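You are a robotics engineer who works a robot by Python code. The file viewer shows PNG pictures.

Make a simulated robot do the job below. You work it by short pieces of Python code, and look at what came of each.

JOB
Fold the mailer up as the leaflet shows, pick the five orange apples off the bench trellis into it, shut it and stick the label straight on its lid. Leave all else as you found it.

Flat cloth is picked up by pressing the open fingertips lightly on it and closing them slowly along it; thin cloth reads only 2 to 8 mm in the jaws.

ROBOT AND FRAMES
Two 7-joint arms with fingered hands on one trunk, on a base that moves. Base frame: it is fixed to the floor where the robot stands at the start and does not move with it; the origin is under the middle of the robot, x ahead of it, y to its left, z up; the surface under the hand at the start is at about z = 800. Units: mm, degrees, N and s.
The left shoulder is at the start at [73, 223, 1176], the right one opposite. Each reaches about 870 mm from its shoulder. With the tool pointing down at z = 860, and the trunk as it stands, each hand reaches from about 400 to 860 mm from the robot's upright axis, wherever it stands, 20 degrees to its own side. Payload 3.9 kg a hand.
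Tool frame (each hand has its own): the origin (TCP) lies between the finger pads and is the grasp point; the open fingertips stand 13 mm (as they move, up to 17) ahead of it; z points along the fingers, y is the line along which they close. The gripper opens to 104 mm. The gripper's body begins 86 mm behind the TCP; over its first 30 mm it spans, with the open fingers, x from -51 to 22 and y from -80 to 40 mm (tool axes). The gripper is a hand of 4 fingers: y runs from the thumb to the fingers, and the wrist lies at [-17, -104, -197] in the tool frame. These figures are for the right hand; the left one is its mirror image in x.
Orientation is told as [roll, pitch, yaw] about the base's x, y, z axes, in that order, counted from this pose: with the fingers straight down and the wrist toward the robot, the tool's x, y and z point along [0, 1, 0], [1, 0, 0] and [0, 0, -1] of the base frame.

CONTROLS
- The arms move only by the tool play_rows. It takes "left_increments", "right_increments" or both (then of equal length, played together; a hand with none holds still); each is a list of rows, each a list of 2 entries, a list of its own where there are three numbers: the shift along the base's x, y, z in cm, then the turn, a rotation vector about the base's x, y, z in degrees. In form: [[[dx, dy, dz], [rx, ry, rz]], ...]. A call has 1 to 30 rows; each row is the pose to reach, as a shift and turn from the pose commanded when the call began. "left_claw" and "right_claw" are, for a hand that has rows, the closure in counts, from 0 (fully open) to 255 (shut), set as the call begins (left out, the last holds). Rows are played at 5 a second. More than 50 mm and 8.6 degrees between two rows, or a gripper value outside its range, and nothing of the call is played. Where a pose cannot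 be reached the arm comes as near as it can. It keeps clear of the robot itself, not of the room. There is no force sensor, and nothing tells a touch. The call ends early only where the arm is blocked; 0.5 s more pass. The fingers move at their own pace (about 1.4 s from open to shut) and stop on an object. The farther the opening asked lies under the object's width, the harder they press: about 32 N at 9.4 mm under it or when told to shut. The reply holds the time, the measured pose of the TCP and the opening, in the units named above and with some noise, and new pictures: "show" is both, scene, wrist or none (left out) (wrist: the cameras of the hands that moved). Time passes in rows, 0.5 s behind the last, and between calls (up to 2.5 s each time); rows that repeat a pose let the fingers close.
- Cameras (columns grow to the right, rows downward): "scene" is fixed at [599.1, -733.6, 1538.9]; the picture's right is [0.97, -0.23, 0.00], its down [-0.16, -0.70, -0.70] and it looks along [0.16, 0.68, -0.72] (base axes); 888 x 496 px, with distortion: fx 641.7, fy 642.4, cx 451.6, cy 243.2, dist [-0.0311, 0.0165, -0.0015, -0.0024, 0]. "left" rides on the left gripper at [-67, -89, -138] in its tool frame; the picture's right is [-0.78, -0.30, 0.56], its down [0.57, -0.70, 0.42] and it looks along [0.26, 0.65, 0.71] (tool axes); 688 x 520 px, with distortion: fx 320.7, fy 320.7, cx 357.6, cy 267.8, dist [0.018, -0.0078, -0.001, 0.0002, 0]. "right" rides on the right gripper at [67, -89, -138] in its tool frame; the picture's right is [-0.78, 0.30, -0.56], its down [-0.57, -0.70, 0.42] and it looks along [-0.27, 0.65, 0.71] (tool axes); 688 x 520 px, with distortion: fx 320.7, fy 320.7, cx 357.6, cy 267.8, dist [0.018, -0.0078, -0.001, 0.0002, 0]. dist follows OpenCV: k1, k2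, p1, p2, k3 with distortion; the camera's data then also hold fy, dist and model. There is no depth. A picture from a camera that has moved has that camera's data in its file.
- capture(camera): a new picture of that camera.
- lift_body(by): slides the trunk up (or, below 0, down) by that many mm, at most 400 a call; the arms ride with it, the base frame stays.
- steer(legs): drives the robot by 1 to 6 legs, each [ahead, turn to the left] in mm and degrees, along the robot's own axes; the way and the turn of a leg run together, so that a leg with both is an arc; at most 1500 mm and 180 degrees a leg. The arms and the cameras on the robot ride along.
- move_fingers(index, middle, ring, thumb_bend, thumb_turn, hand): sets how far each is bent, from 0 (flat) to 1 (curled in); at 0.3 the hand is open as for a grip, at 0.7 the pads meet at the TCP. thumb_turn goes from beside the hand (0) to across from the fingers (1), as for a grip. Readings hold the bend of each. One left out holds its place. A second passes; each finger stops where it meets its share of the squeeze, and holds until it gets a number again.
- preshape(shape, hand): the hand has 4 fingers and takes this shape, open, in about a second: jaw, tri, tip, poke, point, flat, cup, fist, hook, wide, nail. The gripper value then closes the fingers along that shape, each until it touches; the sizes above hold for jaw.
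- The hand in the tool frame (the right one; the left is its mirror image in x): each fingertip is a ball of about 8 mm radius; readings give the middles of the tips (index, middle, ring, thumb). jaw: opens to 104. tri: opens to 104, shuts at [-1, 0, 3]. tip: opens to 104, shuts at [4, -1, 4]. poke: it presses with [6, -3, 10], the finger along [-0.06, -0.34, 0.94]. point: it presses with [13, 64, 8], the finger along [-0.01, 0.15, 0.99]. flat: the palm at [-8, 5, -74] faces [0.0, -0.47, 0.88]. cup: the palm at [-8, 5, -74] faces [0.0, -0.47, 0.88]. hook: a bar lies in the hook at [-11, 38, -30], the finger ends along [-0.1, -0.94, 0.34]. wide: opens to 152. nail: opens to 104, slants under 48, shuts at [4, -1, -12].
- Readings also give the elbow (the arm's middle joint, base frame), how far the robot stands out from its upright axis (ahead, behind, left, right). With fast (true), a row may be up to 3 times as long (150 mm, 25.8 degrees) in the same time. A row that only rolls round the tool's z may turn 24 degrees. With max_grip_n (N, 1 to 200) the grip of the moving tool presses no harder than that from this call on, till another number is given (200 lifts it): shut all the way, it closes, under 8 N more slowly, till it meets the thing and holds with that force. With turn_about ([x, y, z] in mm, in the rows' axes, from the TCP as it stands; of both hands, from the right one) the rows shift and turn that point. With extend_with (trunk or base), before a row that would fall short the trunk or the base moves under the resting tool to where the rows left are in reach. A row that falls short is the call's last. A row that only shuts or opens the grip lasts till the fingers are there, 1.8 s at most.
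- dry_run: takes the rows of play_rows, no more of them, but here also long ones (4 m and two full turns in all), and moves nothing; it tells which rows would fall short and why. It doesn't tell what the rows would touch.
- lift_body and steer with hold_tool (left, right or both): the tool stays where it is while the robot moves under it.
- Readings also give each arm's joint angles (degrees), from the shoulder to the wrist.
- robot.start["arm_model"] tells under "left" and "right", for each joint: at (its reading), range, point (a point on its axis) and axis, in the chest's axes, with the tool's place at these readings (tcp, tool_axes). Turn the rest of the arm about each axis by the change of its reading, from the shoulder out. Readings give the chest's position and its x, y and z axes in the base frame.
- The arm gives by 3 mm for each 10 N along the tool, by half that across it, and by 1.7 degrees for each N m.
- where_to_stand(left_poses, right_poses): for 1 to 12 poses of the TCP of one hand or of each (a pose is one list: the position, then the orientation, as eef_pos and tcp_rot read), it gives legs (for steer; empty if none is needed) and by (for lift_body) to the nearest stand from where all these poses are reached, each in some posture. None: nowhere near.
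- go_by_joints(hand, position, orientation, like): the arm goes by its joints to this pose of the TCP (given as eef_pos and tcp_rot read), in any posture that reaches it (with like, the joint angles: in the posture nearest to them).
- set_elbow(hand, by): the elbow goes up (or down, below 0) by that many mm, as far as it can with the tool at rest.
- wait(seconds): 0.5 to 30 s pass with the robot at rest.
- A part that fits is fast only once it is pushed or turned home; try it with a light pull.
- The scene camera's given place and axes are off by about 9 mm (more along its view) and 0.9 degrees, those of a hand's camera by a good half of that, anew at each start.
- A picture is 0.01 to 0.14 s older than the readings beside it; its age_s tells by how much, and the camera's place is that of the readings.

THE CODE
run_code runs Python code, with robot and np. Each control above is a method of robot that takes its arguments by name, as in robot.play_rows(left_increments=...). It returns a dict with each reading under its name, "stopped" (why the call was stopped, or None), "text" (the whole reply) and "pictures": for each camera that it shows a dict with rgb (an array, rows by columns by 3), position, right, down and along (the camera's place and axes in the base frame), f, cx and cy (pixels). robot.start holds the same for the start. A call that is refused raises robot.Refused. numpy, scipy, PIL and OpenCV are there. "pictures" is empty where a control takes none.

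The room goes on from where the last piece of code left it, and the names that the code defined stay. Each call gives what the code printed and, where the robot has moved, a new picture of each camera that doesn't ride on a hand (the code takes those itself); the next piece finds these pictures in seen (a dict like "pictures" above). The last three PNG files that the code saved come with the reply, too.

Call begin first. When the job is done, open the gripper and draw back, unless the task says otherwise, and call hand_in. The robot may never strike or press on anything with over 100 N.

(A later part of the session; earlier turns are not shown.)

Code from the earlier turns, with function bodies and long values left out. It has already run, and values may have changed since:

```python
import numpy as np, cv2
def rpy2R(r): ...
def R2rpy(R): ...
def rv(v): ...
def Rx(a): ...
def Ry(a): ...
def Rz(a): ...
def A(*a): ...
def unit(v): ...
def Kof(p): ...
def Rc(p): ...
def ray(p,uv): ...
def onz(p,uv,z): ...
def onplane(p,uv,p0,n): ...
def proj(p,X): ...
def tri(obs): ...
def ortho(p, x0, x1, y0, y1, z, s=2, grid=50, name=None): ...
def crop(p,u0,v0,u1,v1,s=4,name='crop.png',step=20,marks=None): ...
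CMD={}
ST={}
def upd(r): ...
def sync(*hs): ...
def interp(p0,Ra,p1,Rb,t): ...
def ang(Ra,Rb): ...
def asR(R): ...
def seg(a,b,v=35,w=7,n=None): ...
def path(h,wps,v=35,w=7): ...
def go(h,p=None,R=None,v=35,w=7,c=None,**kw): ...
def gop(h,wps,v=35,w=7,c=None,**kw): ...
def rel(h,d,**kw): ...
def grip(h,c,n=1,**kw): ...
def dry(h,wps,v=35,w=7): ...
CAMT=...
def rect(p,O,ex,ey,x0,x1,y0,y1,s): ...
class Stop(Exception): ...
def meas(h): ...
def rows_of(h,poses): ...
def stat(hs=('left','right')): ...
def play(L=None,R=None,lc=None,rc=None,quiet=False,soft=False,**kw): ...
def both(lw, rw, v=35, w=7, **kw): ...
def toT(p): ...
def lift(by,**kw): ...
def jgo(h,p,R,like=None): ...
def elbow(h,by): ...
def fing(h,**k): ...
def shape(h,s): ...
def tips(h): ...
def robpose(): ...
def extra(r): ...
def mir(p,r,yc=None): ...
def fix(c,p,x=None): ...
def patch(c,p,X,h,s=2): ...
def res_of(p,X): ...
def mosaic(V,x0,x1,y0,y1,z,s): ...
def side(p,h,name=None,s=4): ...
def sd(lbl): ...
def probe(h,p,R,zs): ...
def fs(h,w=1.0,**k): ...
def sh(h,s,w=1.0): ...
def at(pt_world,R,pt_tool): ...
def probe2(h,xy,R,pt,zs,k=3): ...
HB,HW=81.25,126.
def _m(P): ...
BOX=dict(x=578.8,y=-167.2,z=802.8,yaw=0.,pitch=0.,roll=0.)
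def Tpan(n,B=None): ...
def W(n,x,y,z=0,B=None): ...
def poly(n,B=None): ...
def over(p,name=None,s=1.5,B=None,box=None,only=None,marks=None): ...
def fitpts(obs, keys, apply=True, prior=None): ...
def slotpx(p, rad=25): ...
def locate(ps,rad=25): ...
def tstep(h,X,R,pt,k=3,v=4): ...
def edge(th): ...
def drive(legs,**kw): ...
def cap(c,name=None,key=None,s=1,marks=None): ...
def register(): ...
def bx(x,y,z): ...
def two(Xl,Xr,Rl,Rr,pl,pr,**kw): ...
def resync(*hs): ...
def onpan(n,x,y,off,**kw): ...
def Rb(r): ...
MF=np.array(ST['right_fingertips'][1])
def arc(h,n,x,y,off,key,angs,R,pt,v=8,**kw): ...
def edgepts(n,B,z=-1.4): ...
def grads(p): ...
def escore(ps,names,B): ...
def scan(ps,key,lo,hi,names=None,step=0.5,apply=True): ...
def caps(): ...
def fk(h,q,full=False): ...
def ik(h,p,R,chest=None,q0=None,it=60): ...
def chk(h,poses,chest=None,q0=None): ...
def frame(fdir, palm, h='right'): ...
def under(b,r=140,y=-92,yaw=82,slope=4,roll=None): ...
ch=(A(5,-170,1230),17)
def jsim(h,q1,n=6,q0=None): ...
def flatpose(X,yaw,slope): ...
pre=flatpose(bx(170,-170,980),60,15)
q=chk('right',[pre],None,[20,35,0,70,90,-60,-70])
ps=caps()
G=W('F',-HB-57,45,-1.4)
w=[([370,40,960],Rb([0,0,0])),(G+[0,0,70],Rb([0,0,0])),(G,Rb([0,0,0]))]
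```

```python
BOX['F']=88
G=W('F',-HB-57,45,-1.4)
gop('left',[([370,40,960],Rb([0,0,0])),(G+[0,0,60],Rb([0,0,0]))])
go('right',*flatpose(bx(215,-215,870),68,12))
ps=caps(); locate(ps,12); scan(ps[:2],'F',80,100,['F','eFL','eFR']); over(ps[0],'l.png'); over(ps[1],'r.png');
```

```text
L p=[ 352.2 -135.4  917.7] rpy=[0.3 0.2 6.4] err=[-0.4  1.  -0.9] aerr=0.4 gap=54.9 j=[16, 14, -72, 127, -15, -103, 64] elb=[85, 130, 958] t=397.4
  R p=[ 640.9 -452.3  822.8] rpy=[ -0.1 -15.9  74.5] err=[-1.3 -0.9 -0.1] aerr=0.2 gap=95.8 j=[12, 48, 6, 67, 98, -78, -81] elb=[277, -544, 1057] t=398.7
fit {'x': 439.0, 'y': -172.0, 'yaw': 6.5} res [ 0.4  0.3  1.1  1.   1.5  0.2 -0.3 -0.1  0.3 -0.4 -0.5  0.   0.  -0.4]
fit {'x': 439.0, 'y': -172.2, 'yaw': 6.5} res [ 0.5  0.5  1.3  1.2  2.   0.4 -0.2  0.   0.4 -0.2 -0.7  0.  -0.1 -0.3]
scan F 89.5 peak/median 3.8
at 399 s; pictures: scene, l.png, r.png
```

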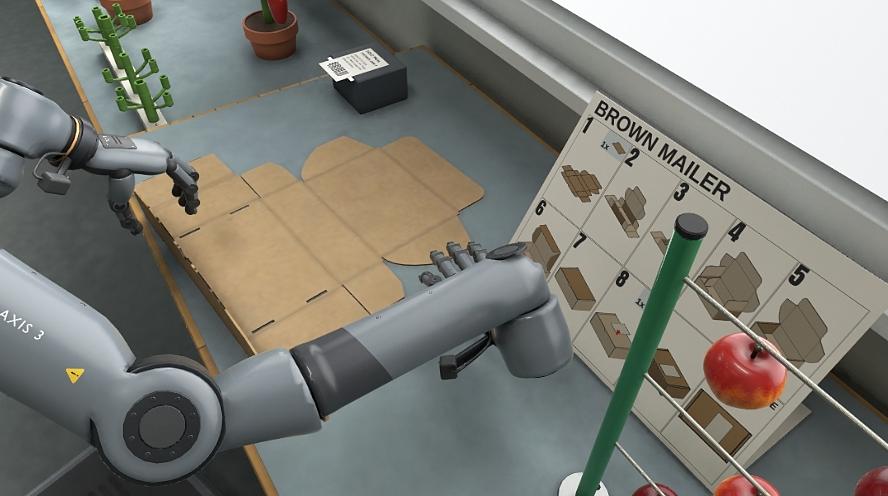

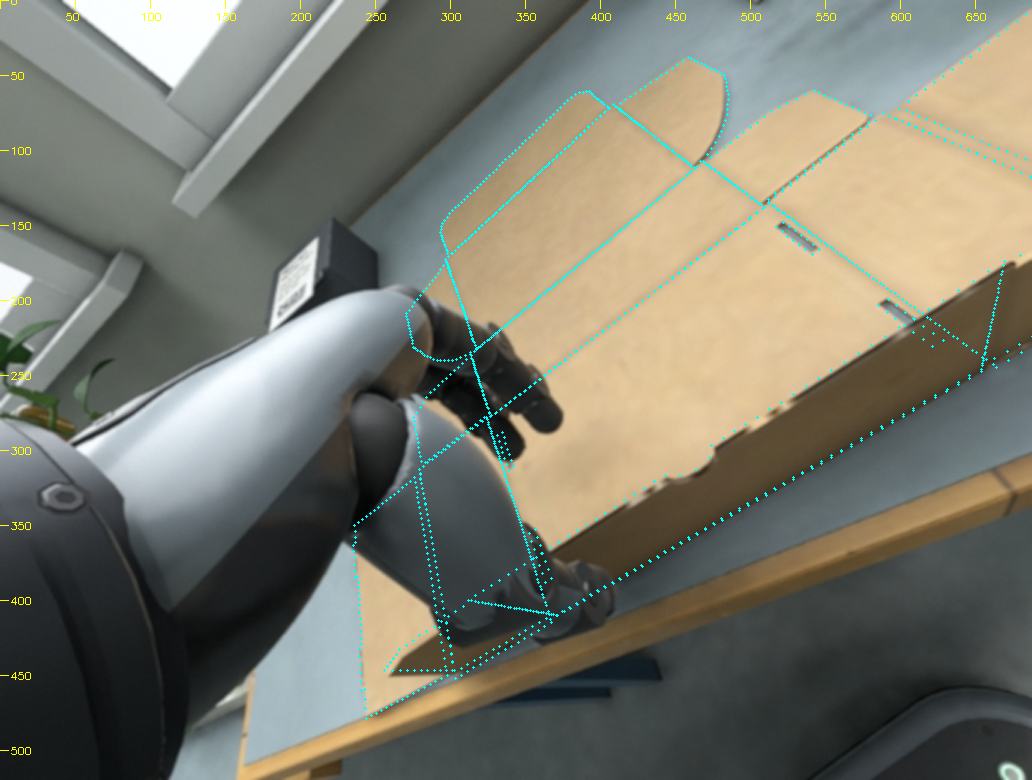

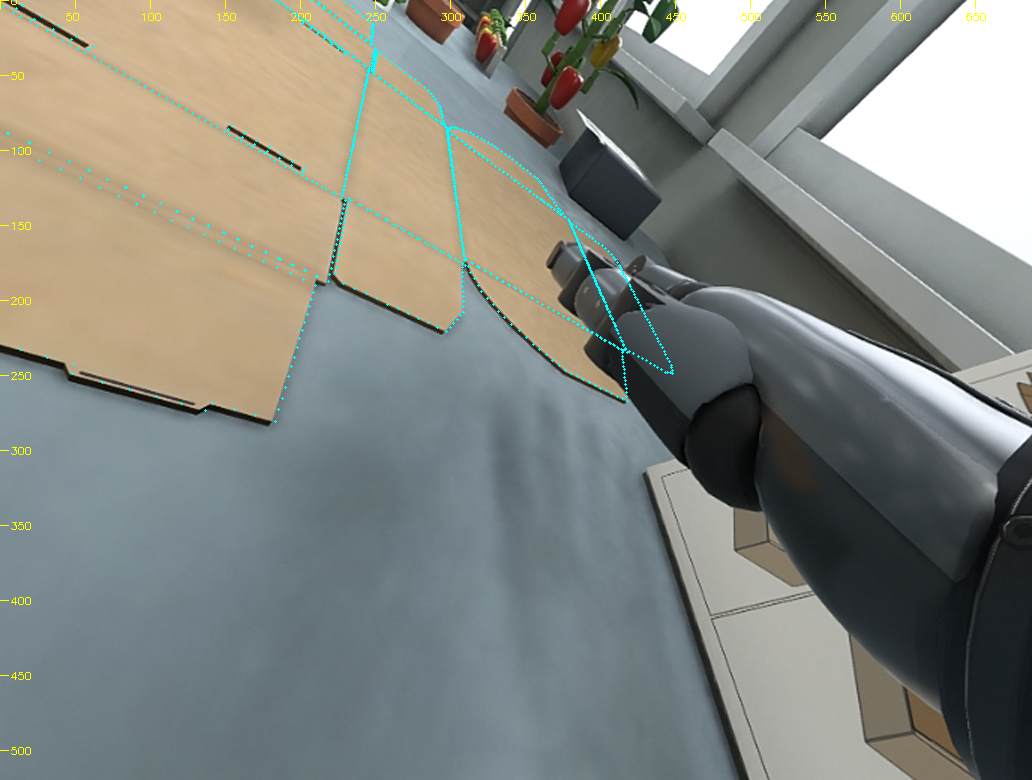

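```python
G=W('F',-HB-55,45,-1.4)
go('left',G,Rb([0,0,0]),v=10)
grip('left',255,n=4,max_grip_n=20); print(ST['left_fingertips'])
piv=bx(392,0,800); ax=Rz(BOX['yaw'])@A(0,1,0); G0=CMD['left']
def tilt(a): Q=rv(ax*a); return (piv+Q@(G0[0]-piv),Q@G0[1])
gop('left',[tilt(a) for a in (2,4,6,8,10,12,13)],v=8)
ps=caps()
Bt=dict(BOX); c=piv+rv(ax*13)@(bx(0,0,802.8)-piv); Bt.update(x=c[0],y=c[1],z=c[2],pitch=13)
over(ps[1],'r.png',B=Bt); over(ps[2],'s.png',B=Bt);
```

```text
L p=[ 351.8 -136.9  857.4] rpy=[0.3 0.2 6.4] err=[-0.7 -0.2  0.8] aerr=0.4 gap=54.9 j=[14, 18, -75, 120, -17, -92, 68] elb=[66, 146, 958] t=400.6
  L p=[ 351.8 -137.   857.4] rpy=[0.3 0.2 6.2] err=[-0.7 -0.3  0.8] aerr=0.5 gap=1.7 j=[14, 18, -75, 120, -17, -92, 68] elb=[65, 147, 956] t=403.6
[[-7.2, 4.9, 3.1], [11.0, 6.6, 3.4], [29.5, 5.4, 0.6], [-0.6, -8.8, 1.9]]
  L p=[ 376.9 -133.5  961.8] rpy=[-0.  12.8  6.6] err=[-0.3  0.4  0. ] aerr=0.2 gap=0.8 j=[33, 12, -62, 126, 14, -114, 69] elb=[166, 136, 998] t=407.9
at 408 s; pictures: scene, r.png, s.png
```

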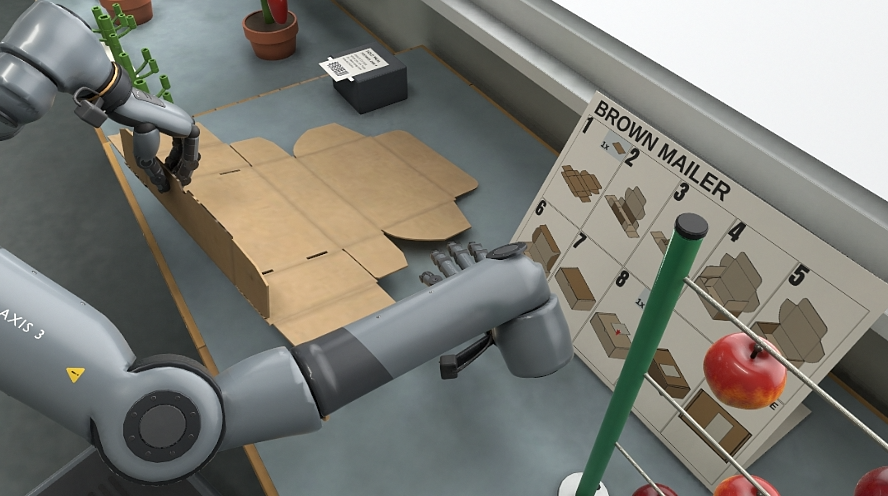

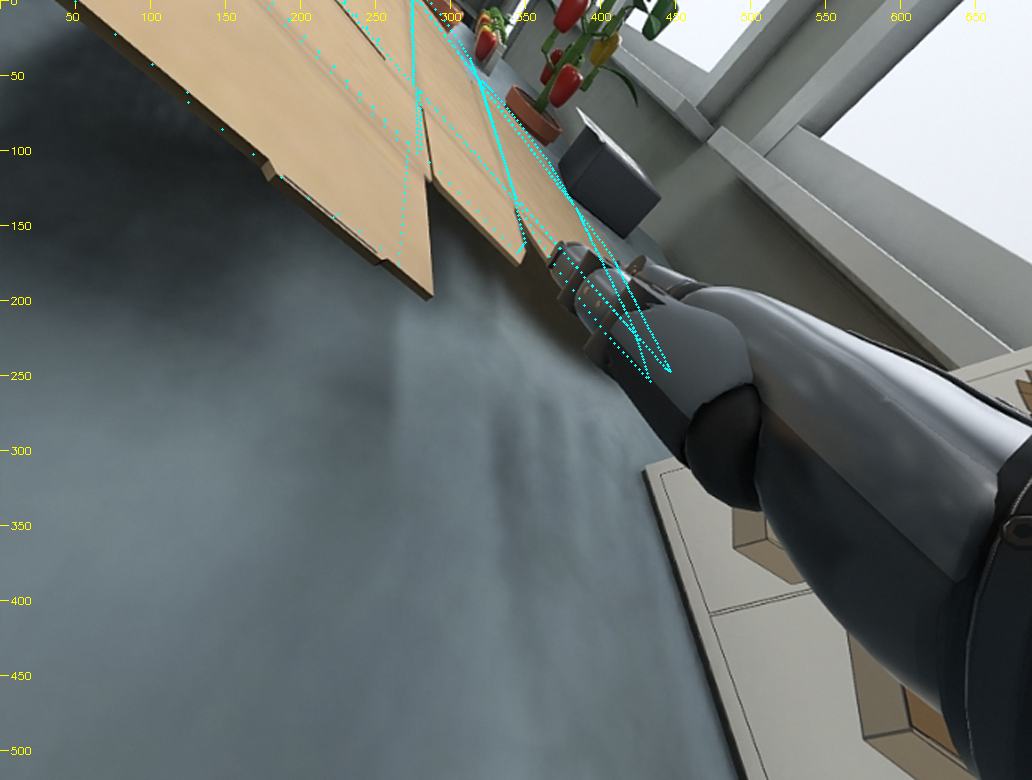

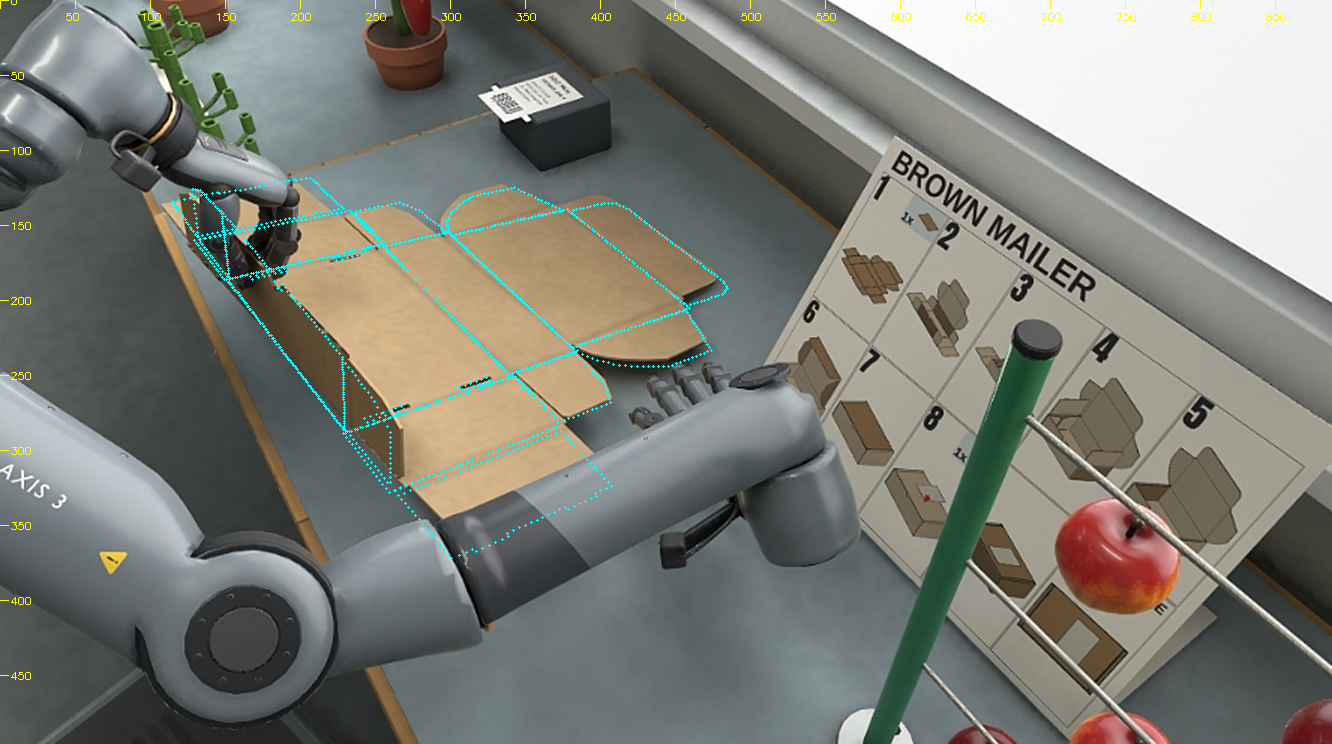

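```python
Bflat=dict(BOX); BOX.update(Bt)
sc=ps[2]
fitpts([(ps[1],'IR',(76,-287.2),(288,197)),(ps[1],'eBR',(142,-200.2),(348,174)),(sc,'eBR',(142,-200.2),(406,266)),(sc,'wR',(288,-183.5),(470,229)),(sc,'wL',(288,183.5),(338,123)),(sc,'base',(43.5,-119.4),(317,255)),(sc,'base',(43.5,119.4),(230,172))],['x','y','z','yaw','pitch','roll'])
print([W('wR',x,y,-3) for x,y in((185,-159),(205,-172),(229,-183.5),(260,-183.5))], W('IR',76,-287))
Bt=dict(BOX); BOX.update(Bflat); BOX['yaw']=Bt['yaw']; e=W('base',-HB,45,B=Bflat)-W('base',-HB,45); BOX['x']+=e[0]; BOX['y']+=e[1]; print(BOX['x'],BOX['y'])
w=[flatpose(bx(222,-205,814),70,12),flatpose(bx(224,-150,815),78,11),flatpose(bx(226,-92,818),83,9)]
for p_,R_ in w: print(p_+R_@MF,p_+R_@CAMT['right'][0])
print(dry('right',w))
```

```text
fit {'x': 450.4, 'y': -168.8, 'z': 886.6, 'yaw': 9.1, 'pitch': 13.0, 'roll': 0.6} res [-0.9 -0.8 -0.2  1.2  2.4 -1.5  1.7 -0.7 -2.6  0.7  0.1  0.   0.6 -0.8]
[array([ 652.4, -297.6,  840.5]), array([ 673.7, -307.4,  835.8]), array([ 698.6, -315. ,  830.3]), array([ 728.4, -310.3,  823.3])] [ 568.1 -440.7  866.7]
440.49150826965916 -168.25309718884233
[ 692.  -335.7  814. ] [ 573.3 -537.7  875.1]
[ 685.3 -281.1  815. ] [ 595.8 -498.6  872.2]
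[ 678.2 -223.5  818. ] [ 608.  -449.9  867.4]
every row is in reach
right fingertips at the last pose, as now bent (base frame): [[692.0, 0.0, 819.0], [714.0, 20.0, 818.0], [743.0, 22.0, 820.0], [686.0, -51.0, 829.0]]
at 408 s; pictures: scene
```

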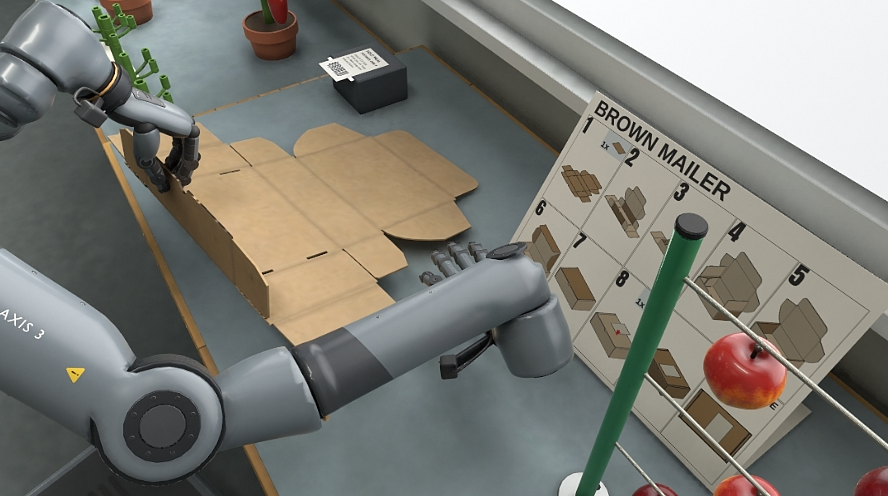

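```python
w=[flatpose(bx(210,-205,813),70,12),flatpose(bx(213,-150,815),78,11),flatpose(bx(218,-92,818),82,9)]
gop('right',w[:1],v=12); cap('right','a.png')
gop('right',w[1:],v=8)
cap('right','r.png'); stat(['left'])
```

```text
R p=[ 650.5 -432.   764.4] rpy=[  0.2 -16.3  79. ] err=[-0.2 -1.  -1.5] aerr=0.4 gap=95.8 j=[23, 43, 1, 47, 95, -80, -94] elb=[320, -501, 1055] t=409.7
  R p=[ 660.5 -320.5  766.6] rpy=[  0.  -19.   91.2] err=[-0.2 -0.9  0.7] aerr=0.1 gap=0.0 j=[34, 35, -4, 40, 92, -83, -99] elb=[359, -440, 1056] t=413.2
  L p=[ 376.8 -133.   961.3] rpy=[-0.  12.8  6.4] err=[-0.4  0.9 -0.5] aerr=0.2 gap=0.0 j=[32, 12, -62, 126, 14, -114, 68] elb=[168, 135, 997] t=413.2
at 413 s; pictures: scene, a.png, r.png
```

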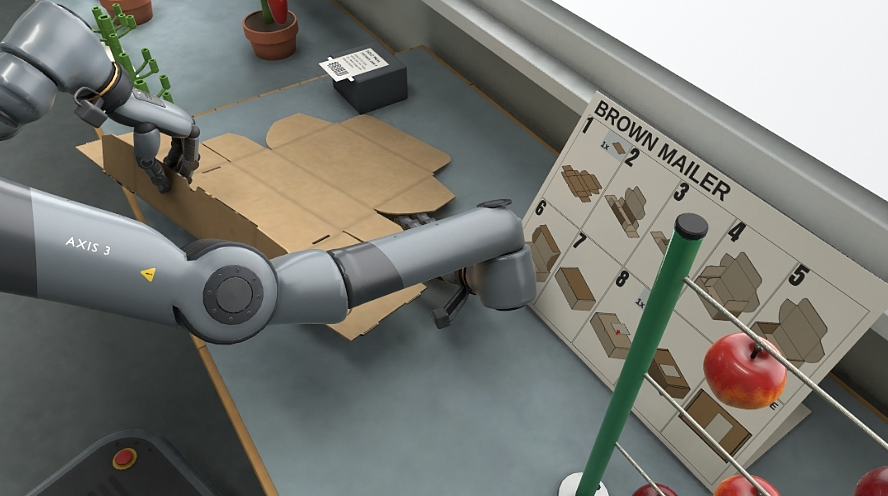

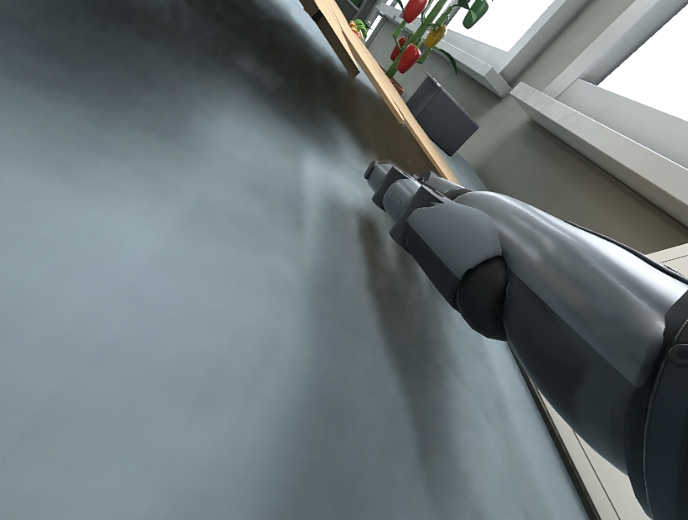

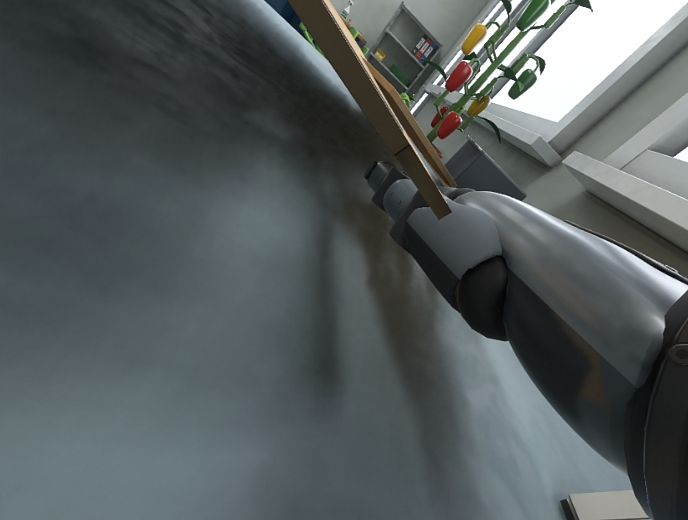

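```python
ps=caps(); print(ST['right_fingertips'],ST['right_bend'], ST['left_fingertips'])
crop(ps[2],40,80,560,360,3,'a.png'); crop(ps[0],0,0,688,520,1.5,'l.png',50);
```

```text
[[16.7, 95.3, -23.7], [-10.5, 105.7, -18.8], [-39.5, 97.9, -23.8], [41.9, 55.2, -46.9]] [0.0, 0.0, 0.0, 0.33, 0.0] [[-7.1, 6.3, 4.1], [10.9, 3.5, 3.3], [29.1, 1.1, -0.3], [-1.1, -8.4, 1.3]]
at 413 s; pictures: a.png, l.png
```

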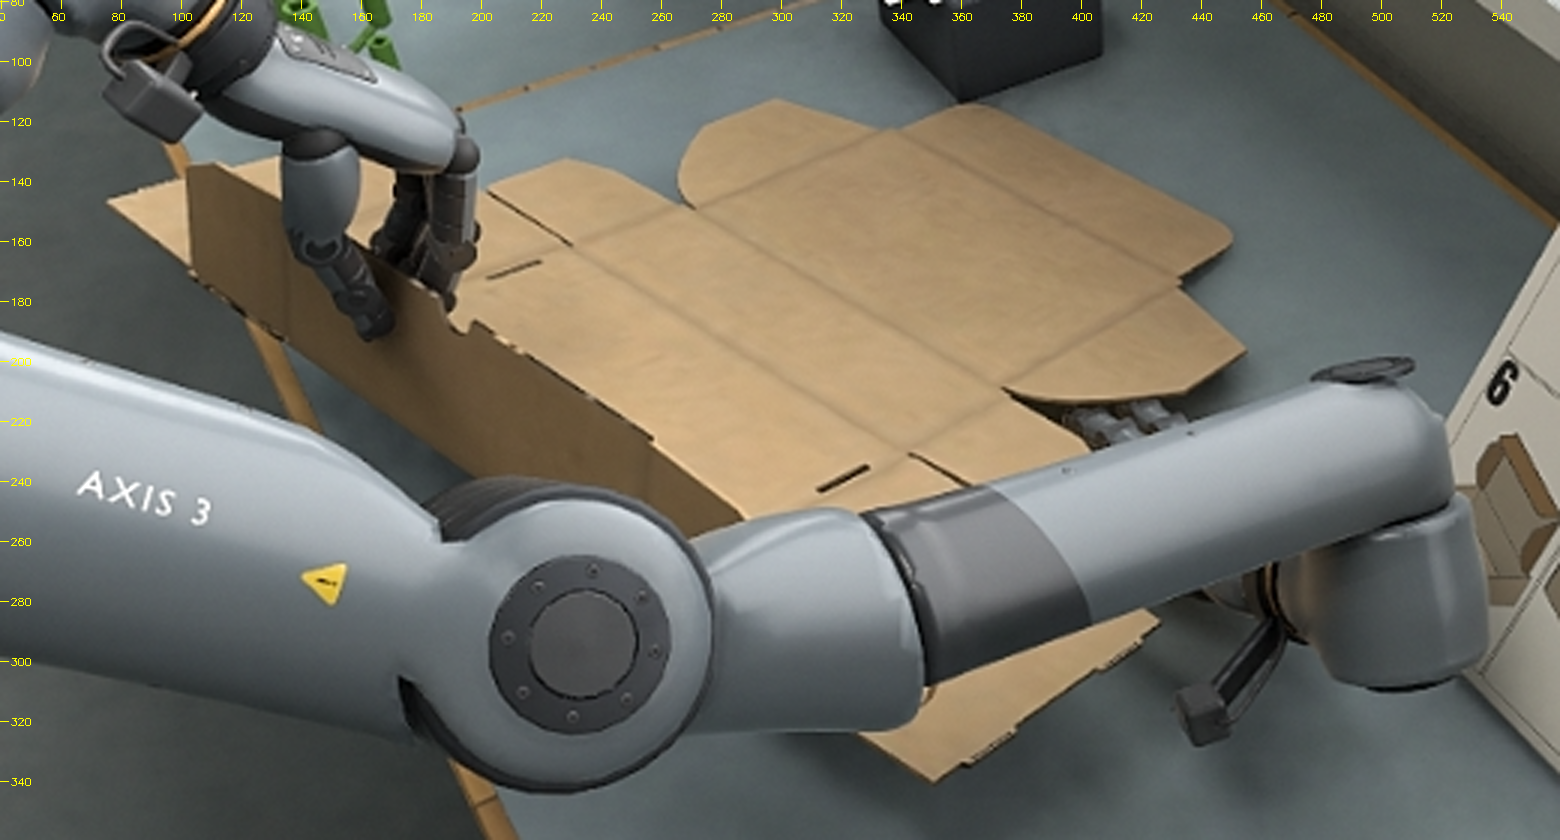

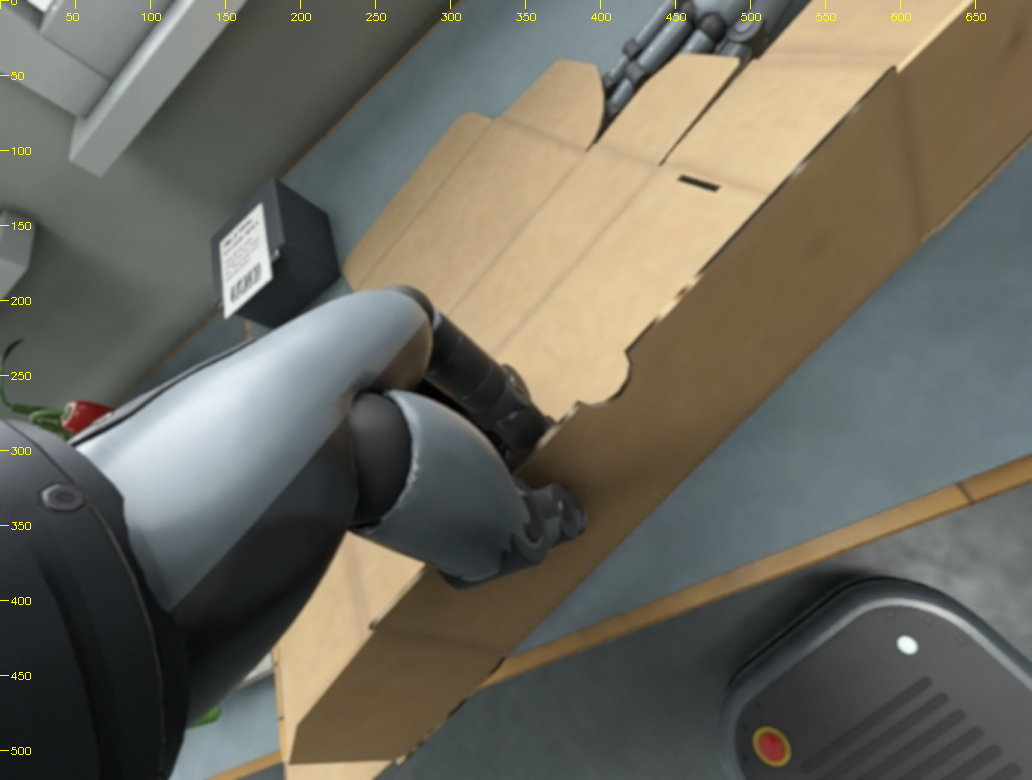

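```python
Bflat=dict(BOX); BOX.update(Bt); sc=ps[2]
fitpts([(sc,'IR',(76,-287.2),(426,286.5)),(sc,'IR',(-76,-287.2),(351,339.5)),(sc,'IL',(-76,287.2),(75.5,146.5)),(sc,'wR',(288,-183.5),(455,196.5)),(sc,'wL',(288,183.5),(298,112.5)),(sc,'base',(43.5,-119.4),(320.5,239)),(sc,'base',(43.5,119.4),(210.5,169)),(ps[0],'base',(43.5,-119.4),(465,122)),(ps[0],'wR',(288,-183.5),(372,40)),(ps[0],'eBR',(142,-200.2),(456,36))],['x','y','z','yaw','pitch','roll'])
R_,t_=Tpan('base'); print('tips in box frame',(tips('right')-t_)@R_)
print('cam',(ps[1]['position']-t_)@R_, 'tuck corner',W('tuck',386,104),'wingL',W('wL',288,183.5))
```

```text
fit {'x': 449.0, 'y': -154.5, 'z': 889.3, 'yaw': 20.0, 'pitch': 12.7, 'roll': 1.9} res [ 1.  -1.4 -1.3  2.7 -0.9  1.2  0.1  0.8  0.1  0.3 -0.1 -1.1  0.2 -0.8 -1.  -1.1  1.7  0.2 -1.5  0.1]
tips in box frame [[ 164.1 -146.   -29.3]
 [ 193.1 -143.8  -24.1]
 [ 216.5 -161.5  -16. ]
 [ 124.5 -180.9  -28. ]]
cam [  35.2 -334.1   -1.7] tuck corner [767.9  72.4 807.7] wingL [651.4 114.5 831.7]
at 413 s; pictures: none, as the robot has not moved
```

```python
Bt=dict(BOX)
p0,R0_=CMD['left']
w=[(p0+[8,3,28],Rb([0,8,-13])),(p0+[18,6,55],Rb([0,4,-15]))]
print(dry('left',w))
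gop('left',w,v=8,c=255,max_grip_n=40)
ps=caps(); crop(ps[2],40,40,560,360,3,'a.png'); crop(ps[0],0,0,688,520,1.5,'l.png',50);crop(ps[1],0,0,688,520,1,'r.png',50);
```

```text
every row is in reach
left fingertips at the last pose, as now bent (base frame): [[424.0, 11.0, 1012.0], [414.0, 26.0, 1013.0], [404.0, 41.0, 1018.0], [408.0, 10.0, 1015.0]]
  L p=[ 396.6 -128.5 1017.2] rpy=[0.1 4.  4.9] err=[ 1.4 -0.6  0.4] aerr=0.2 gap=0.0 j=[40, 15, -61, 130, 15, -115, 70] elb=[196, 150, 1027] t=415.4
at 415 s; pictures: scene, a.png, l.png, r.png
```

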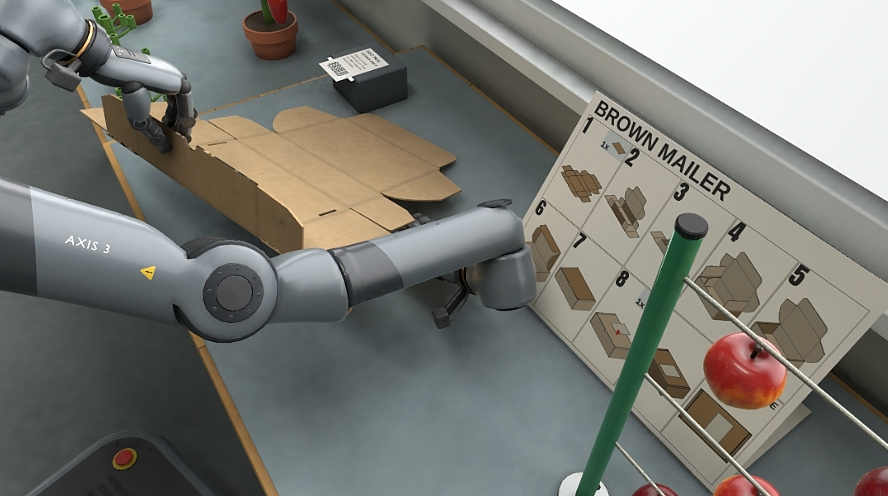

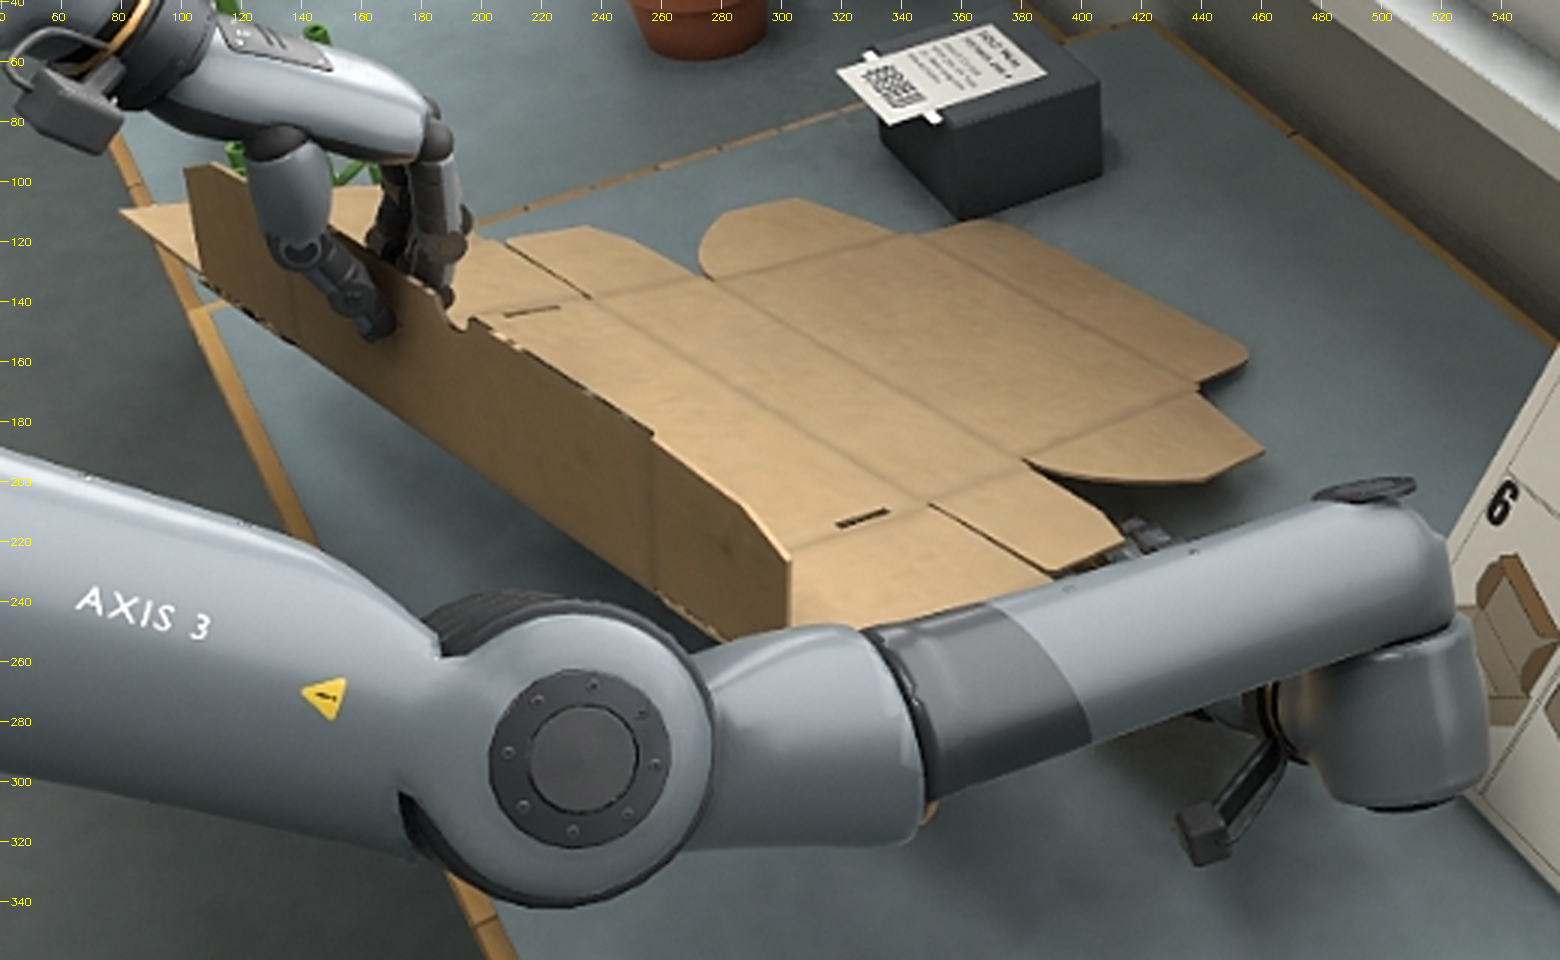

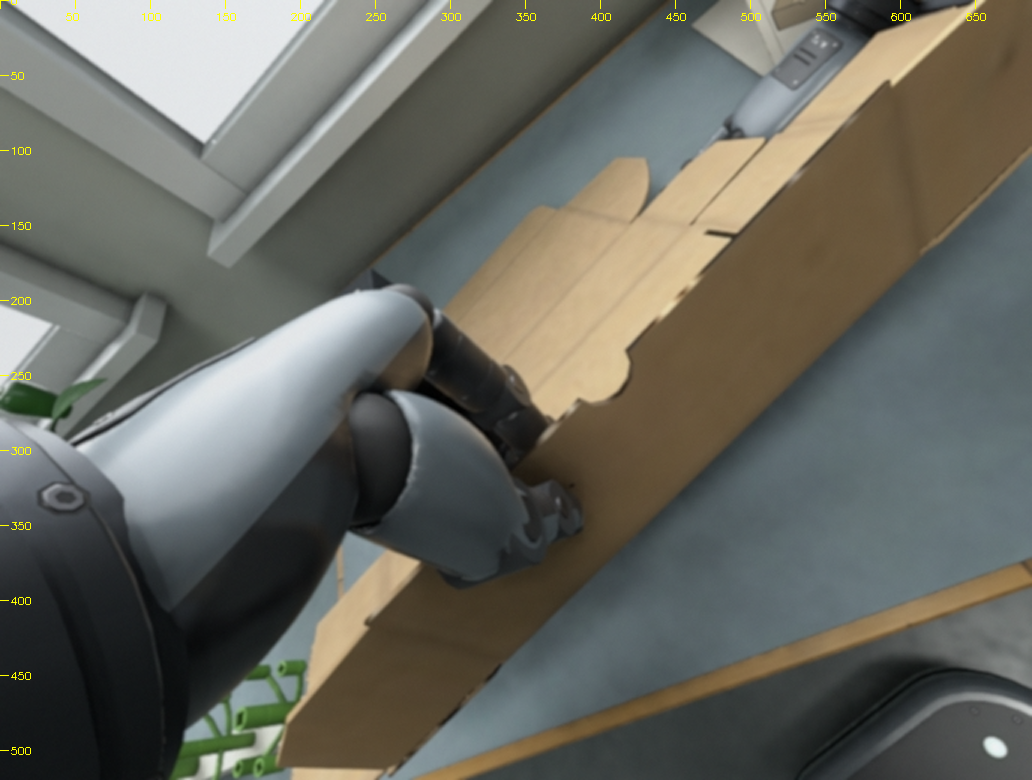

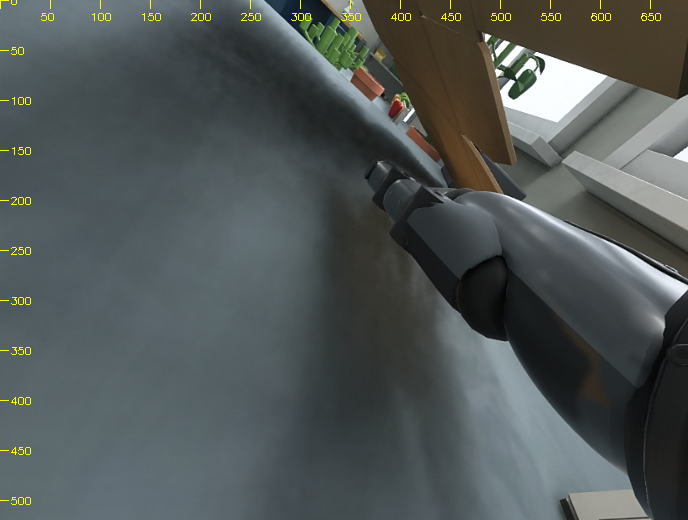

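```python
p0,R0_=CMD['left']
w=[(p0+[-10,15,0],Rz(-8)@R0_),(p0+[-22,30,0],Rz(-16)@R0_)]
print(dry('left',w))
gop('left',w,v=6,w=2)
ps=caps(); crop(ps[2],40,40,560,360,3,'a.png'); crop(ps[0],0,0,688,520,1.5,'l.png',50);
```

```text
every row is in reach
left fingertips at the last pose, as now bent (base frame): [[393.0, 30.0, 1012.0], [386.0, 47.0, 1013.0], [380.0, 64.0, 1018.0], [377.0, 33.0, 1015.0]]
  L p=[ 373.1  -97.8 1016.5] rpy=[  0.1   4.  -11. ] err=[-0.2  0.1 -0.3] aerr=0.1 gap=0.0 j=[36, 25, -57, 140, 22, -107, 56] elb=[168, 204, 1029] t=417.5
at 417 s; pictures: scene, a.png, l.png
```

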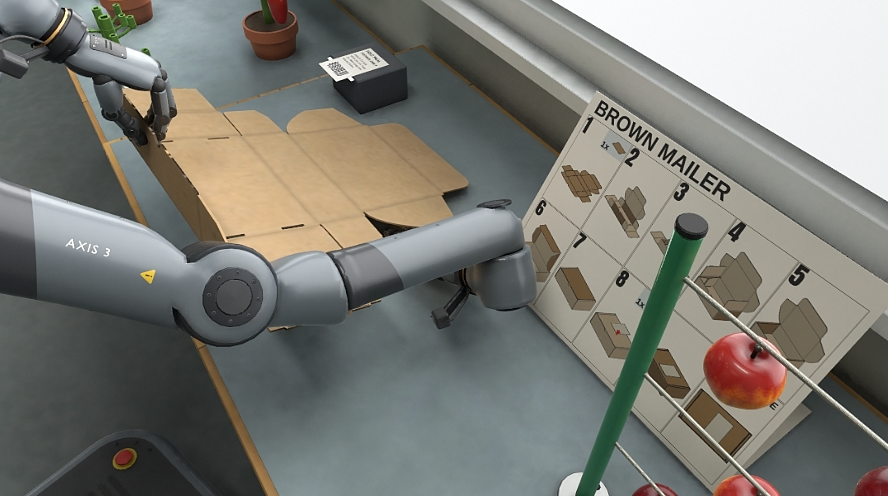

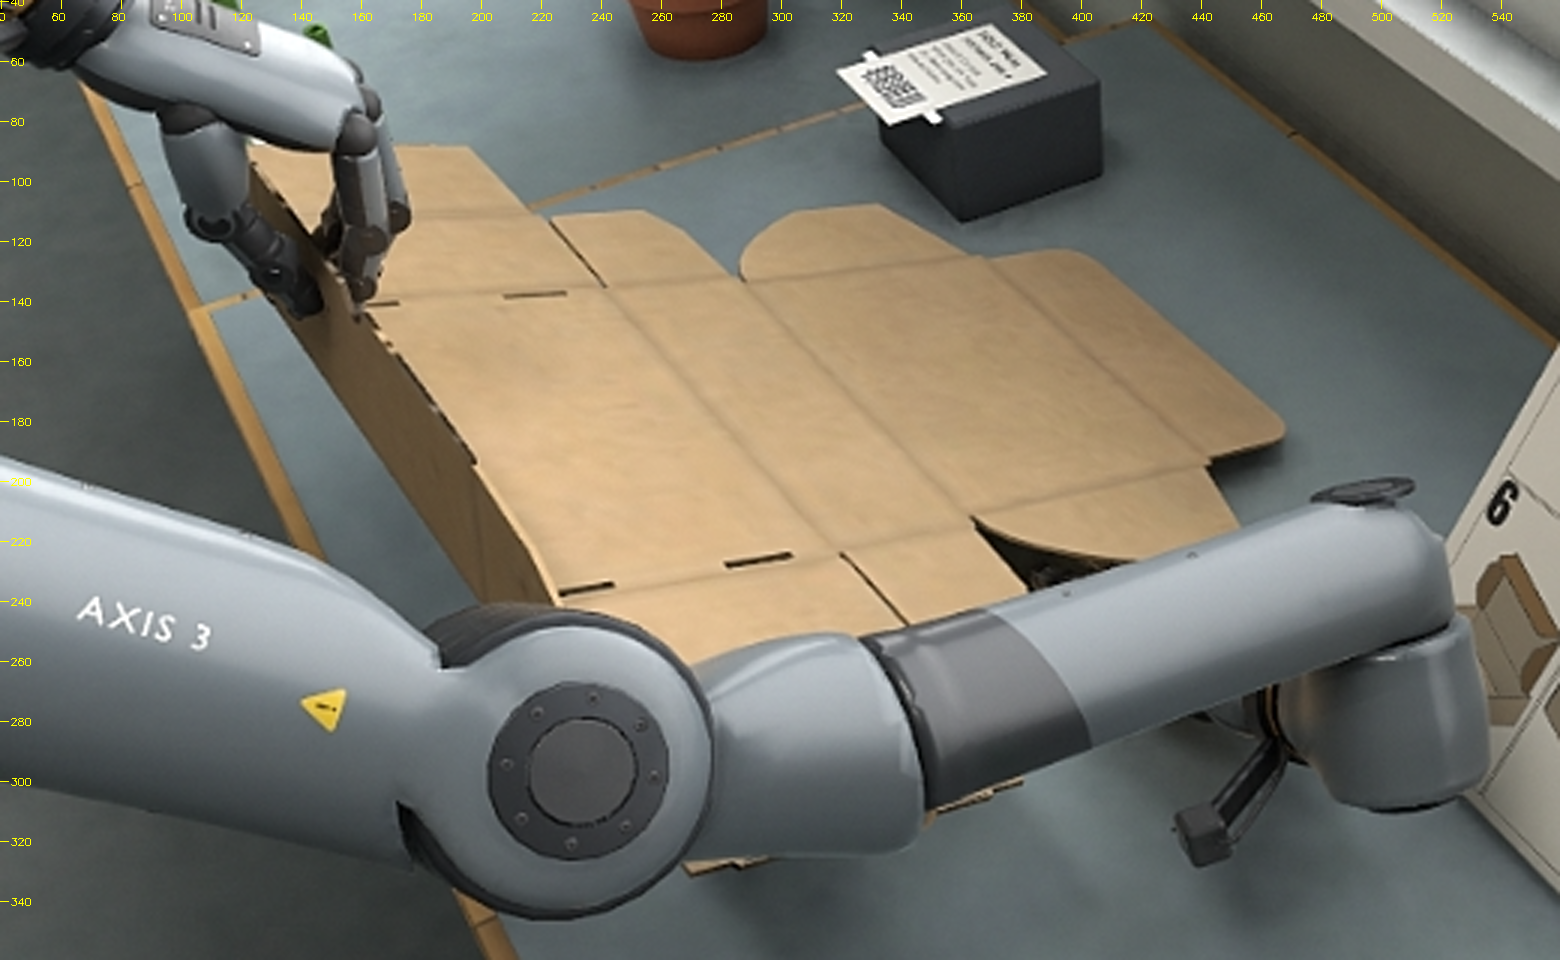

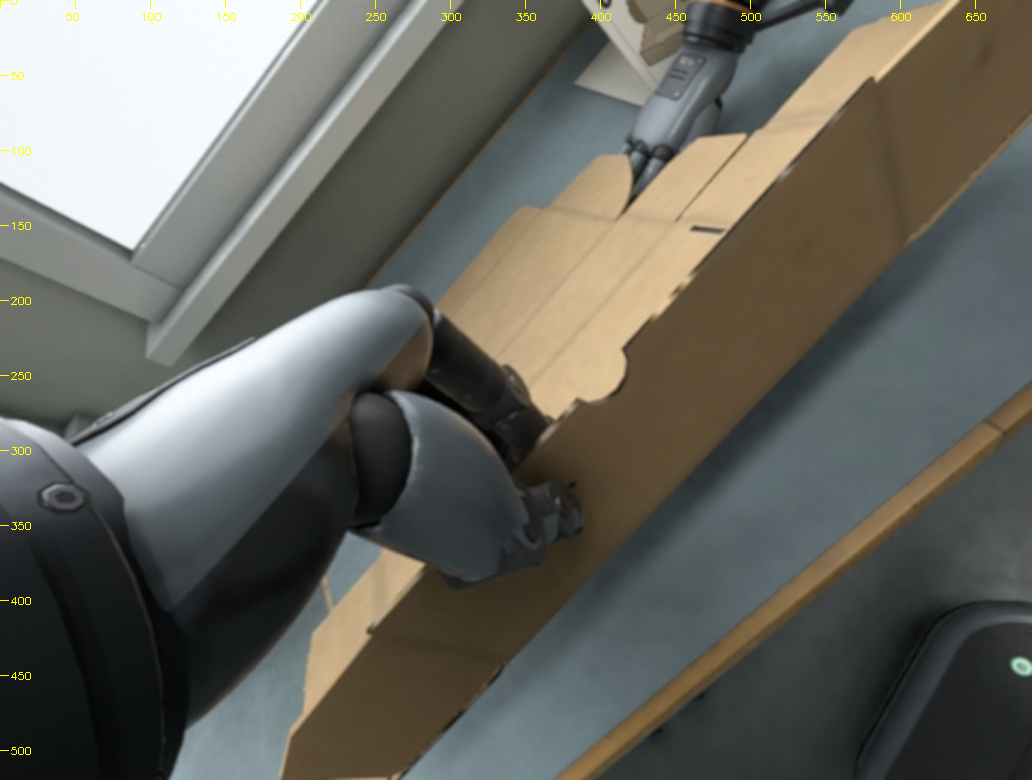

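```python
sc=ps[2]; BOX.update(yaw=4,pitch=20,z=935,x=445,y=-137)
fitpts([(sc,'IR',(-76,-287.2),(269.5,330)),(sc,'IL',(76,287.2),(196,88.5)),(sc,'wL',(288,183.5),(332,107.5)),(sc,'base',(43.5,-119.4),(292.5,226)),(sc,'base',(43.5,119.4),(218,138)),(sc,'lid',(318,-114.8),(443,193.5)),(ps[0],'base',(43.5,-119.4),(471,153)),(ps[0],'wR',(288,-183.5),(399,103)),(ps[0],'eBR',(142,-200.2),(469,91))],['x','y','z','yaw','pitch','roll'])
R_,t_=Tpan('base'); print('tips in box frame',(tips('right')-t_)@R_)
print('cam',(ps[1]['position']-t_)@R_, 'far edge',W('tuck',392,0)); print('grip in box frame',(meas('left')[0]-t_)@R_)
```

```text
fit {'x': 443.5, 'y': -135.1, 'z': 932.4, 'yaw': 4.8, 'pitch': 17.9, 'roll': 1.2} res [-1.2  2.4 -0.2 -0.3  0.2  1.3 -0.2 -0.2  0.2  0.2 -0.7  0.5 -0.7 -0.8  1.1  0.6 -3.6 -1.1]
tips in box frame [[ 216.2 -122.3  -48.4]
 [ 241.7 -111.3  -38.7]
 [ 267.9 -123.6  -32. ]
 [ 185.2 -164.7  -45.4]]
cam [ 135.8 -334.2  -15.9] far edge [ 815.1 -103.9  811.6]
grip in box frame [-89.7  44.3  58.5]
at 417 s; pictures: none, as the robot has not moved
```

```python
BOX.update(x=450,y=-150,z=802.8,yaw=3,pitch=0,roll=0)
Gd=bx(-82.5,44.3,860); print(Gd)
gop('left',[([Gd[0]+8,Gd[1]-2,975],[0,4,-12]),([Gd[0]+2,Gd[1],915],[0,1,-12.5]),(Gd,[0,-3,-12.5])],v=8)
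ps=caps(); crop(ps[2],40,40,560,360,3,'a.png'); crop(ps[0],0,0,688,520,1.5,'l.png',50);
```

```text
[ 365.3 -110.1  860. ]
  L p=[ 365.3 -110.7  859.9] rpy=[  0.3  -2.7 -12.6] err=[-0.  -0.6 -0.1] aerr=0.4 gap=0.0 j=[23, 34, -76, 128, -5, -76, 61] elb=[86, 227, 1001] t=422.2
at 422 s; pictures: scene, a.png, l.png
```

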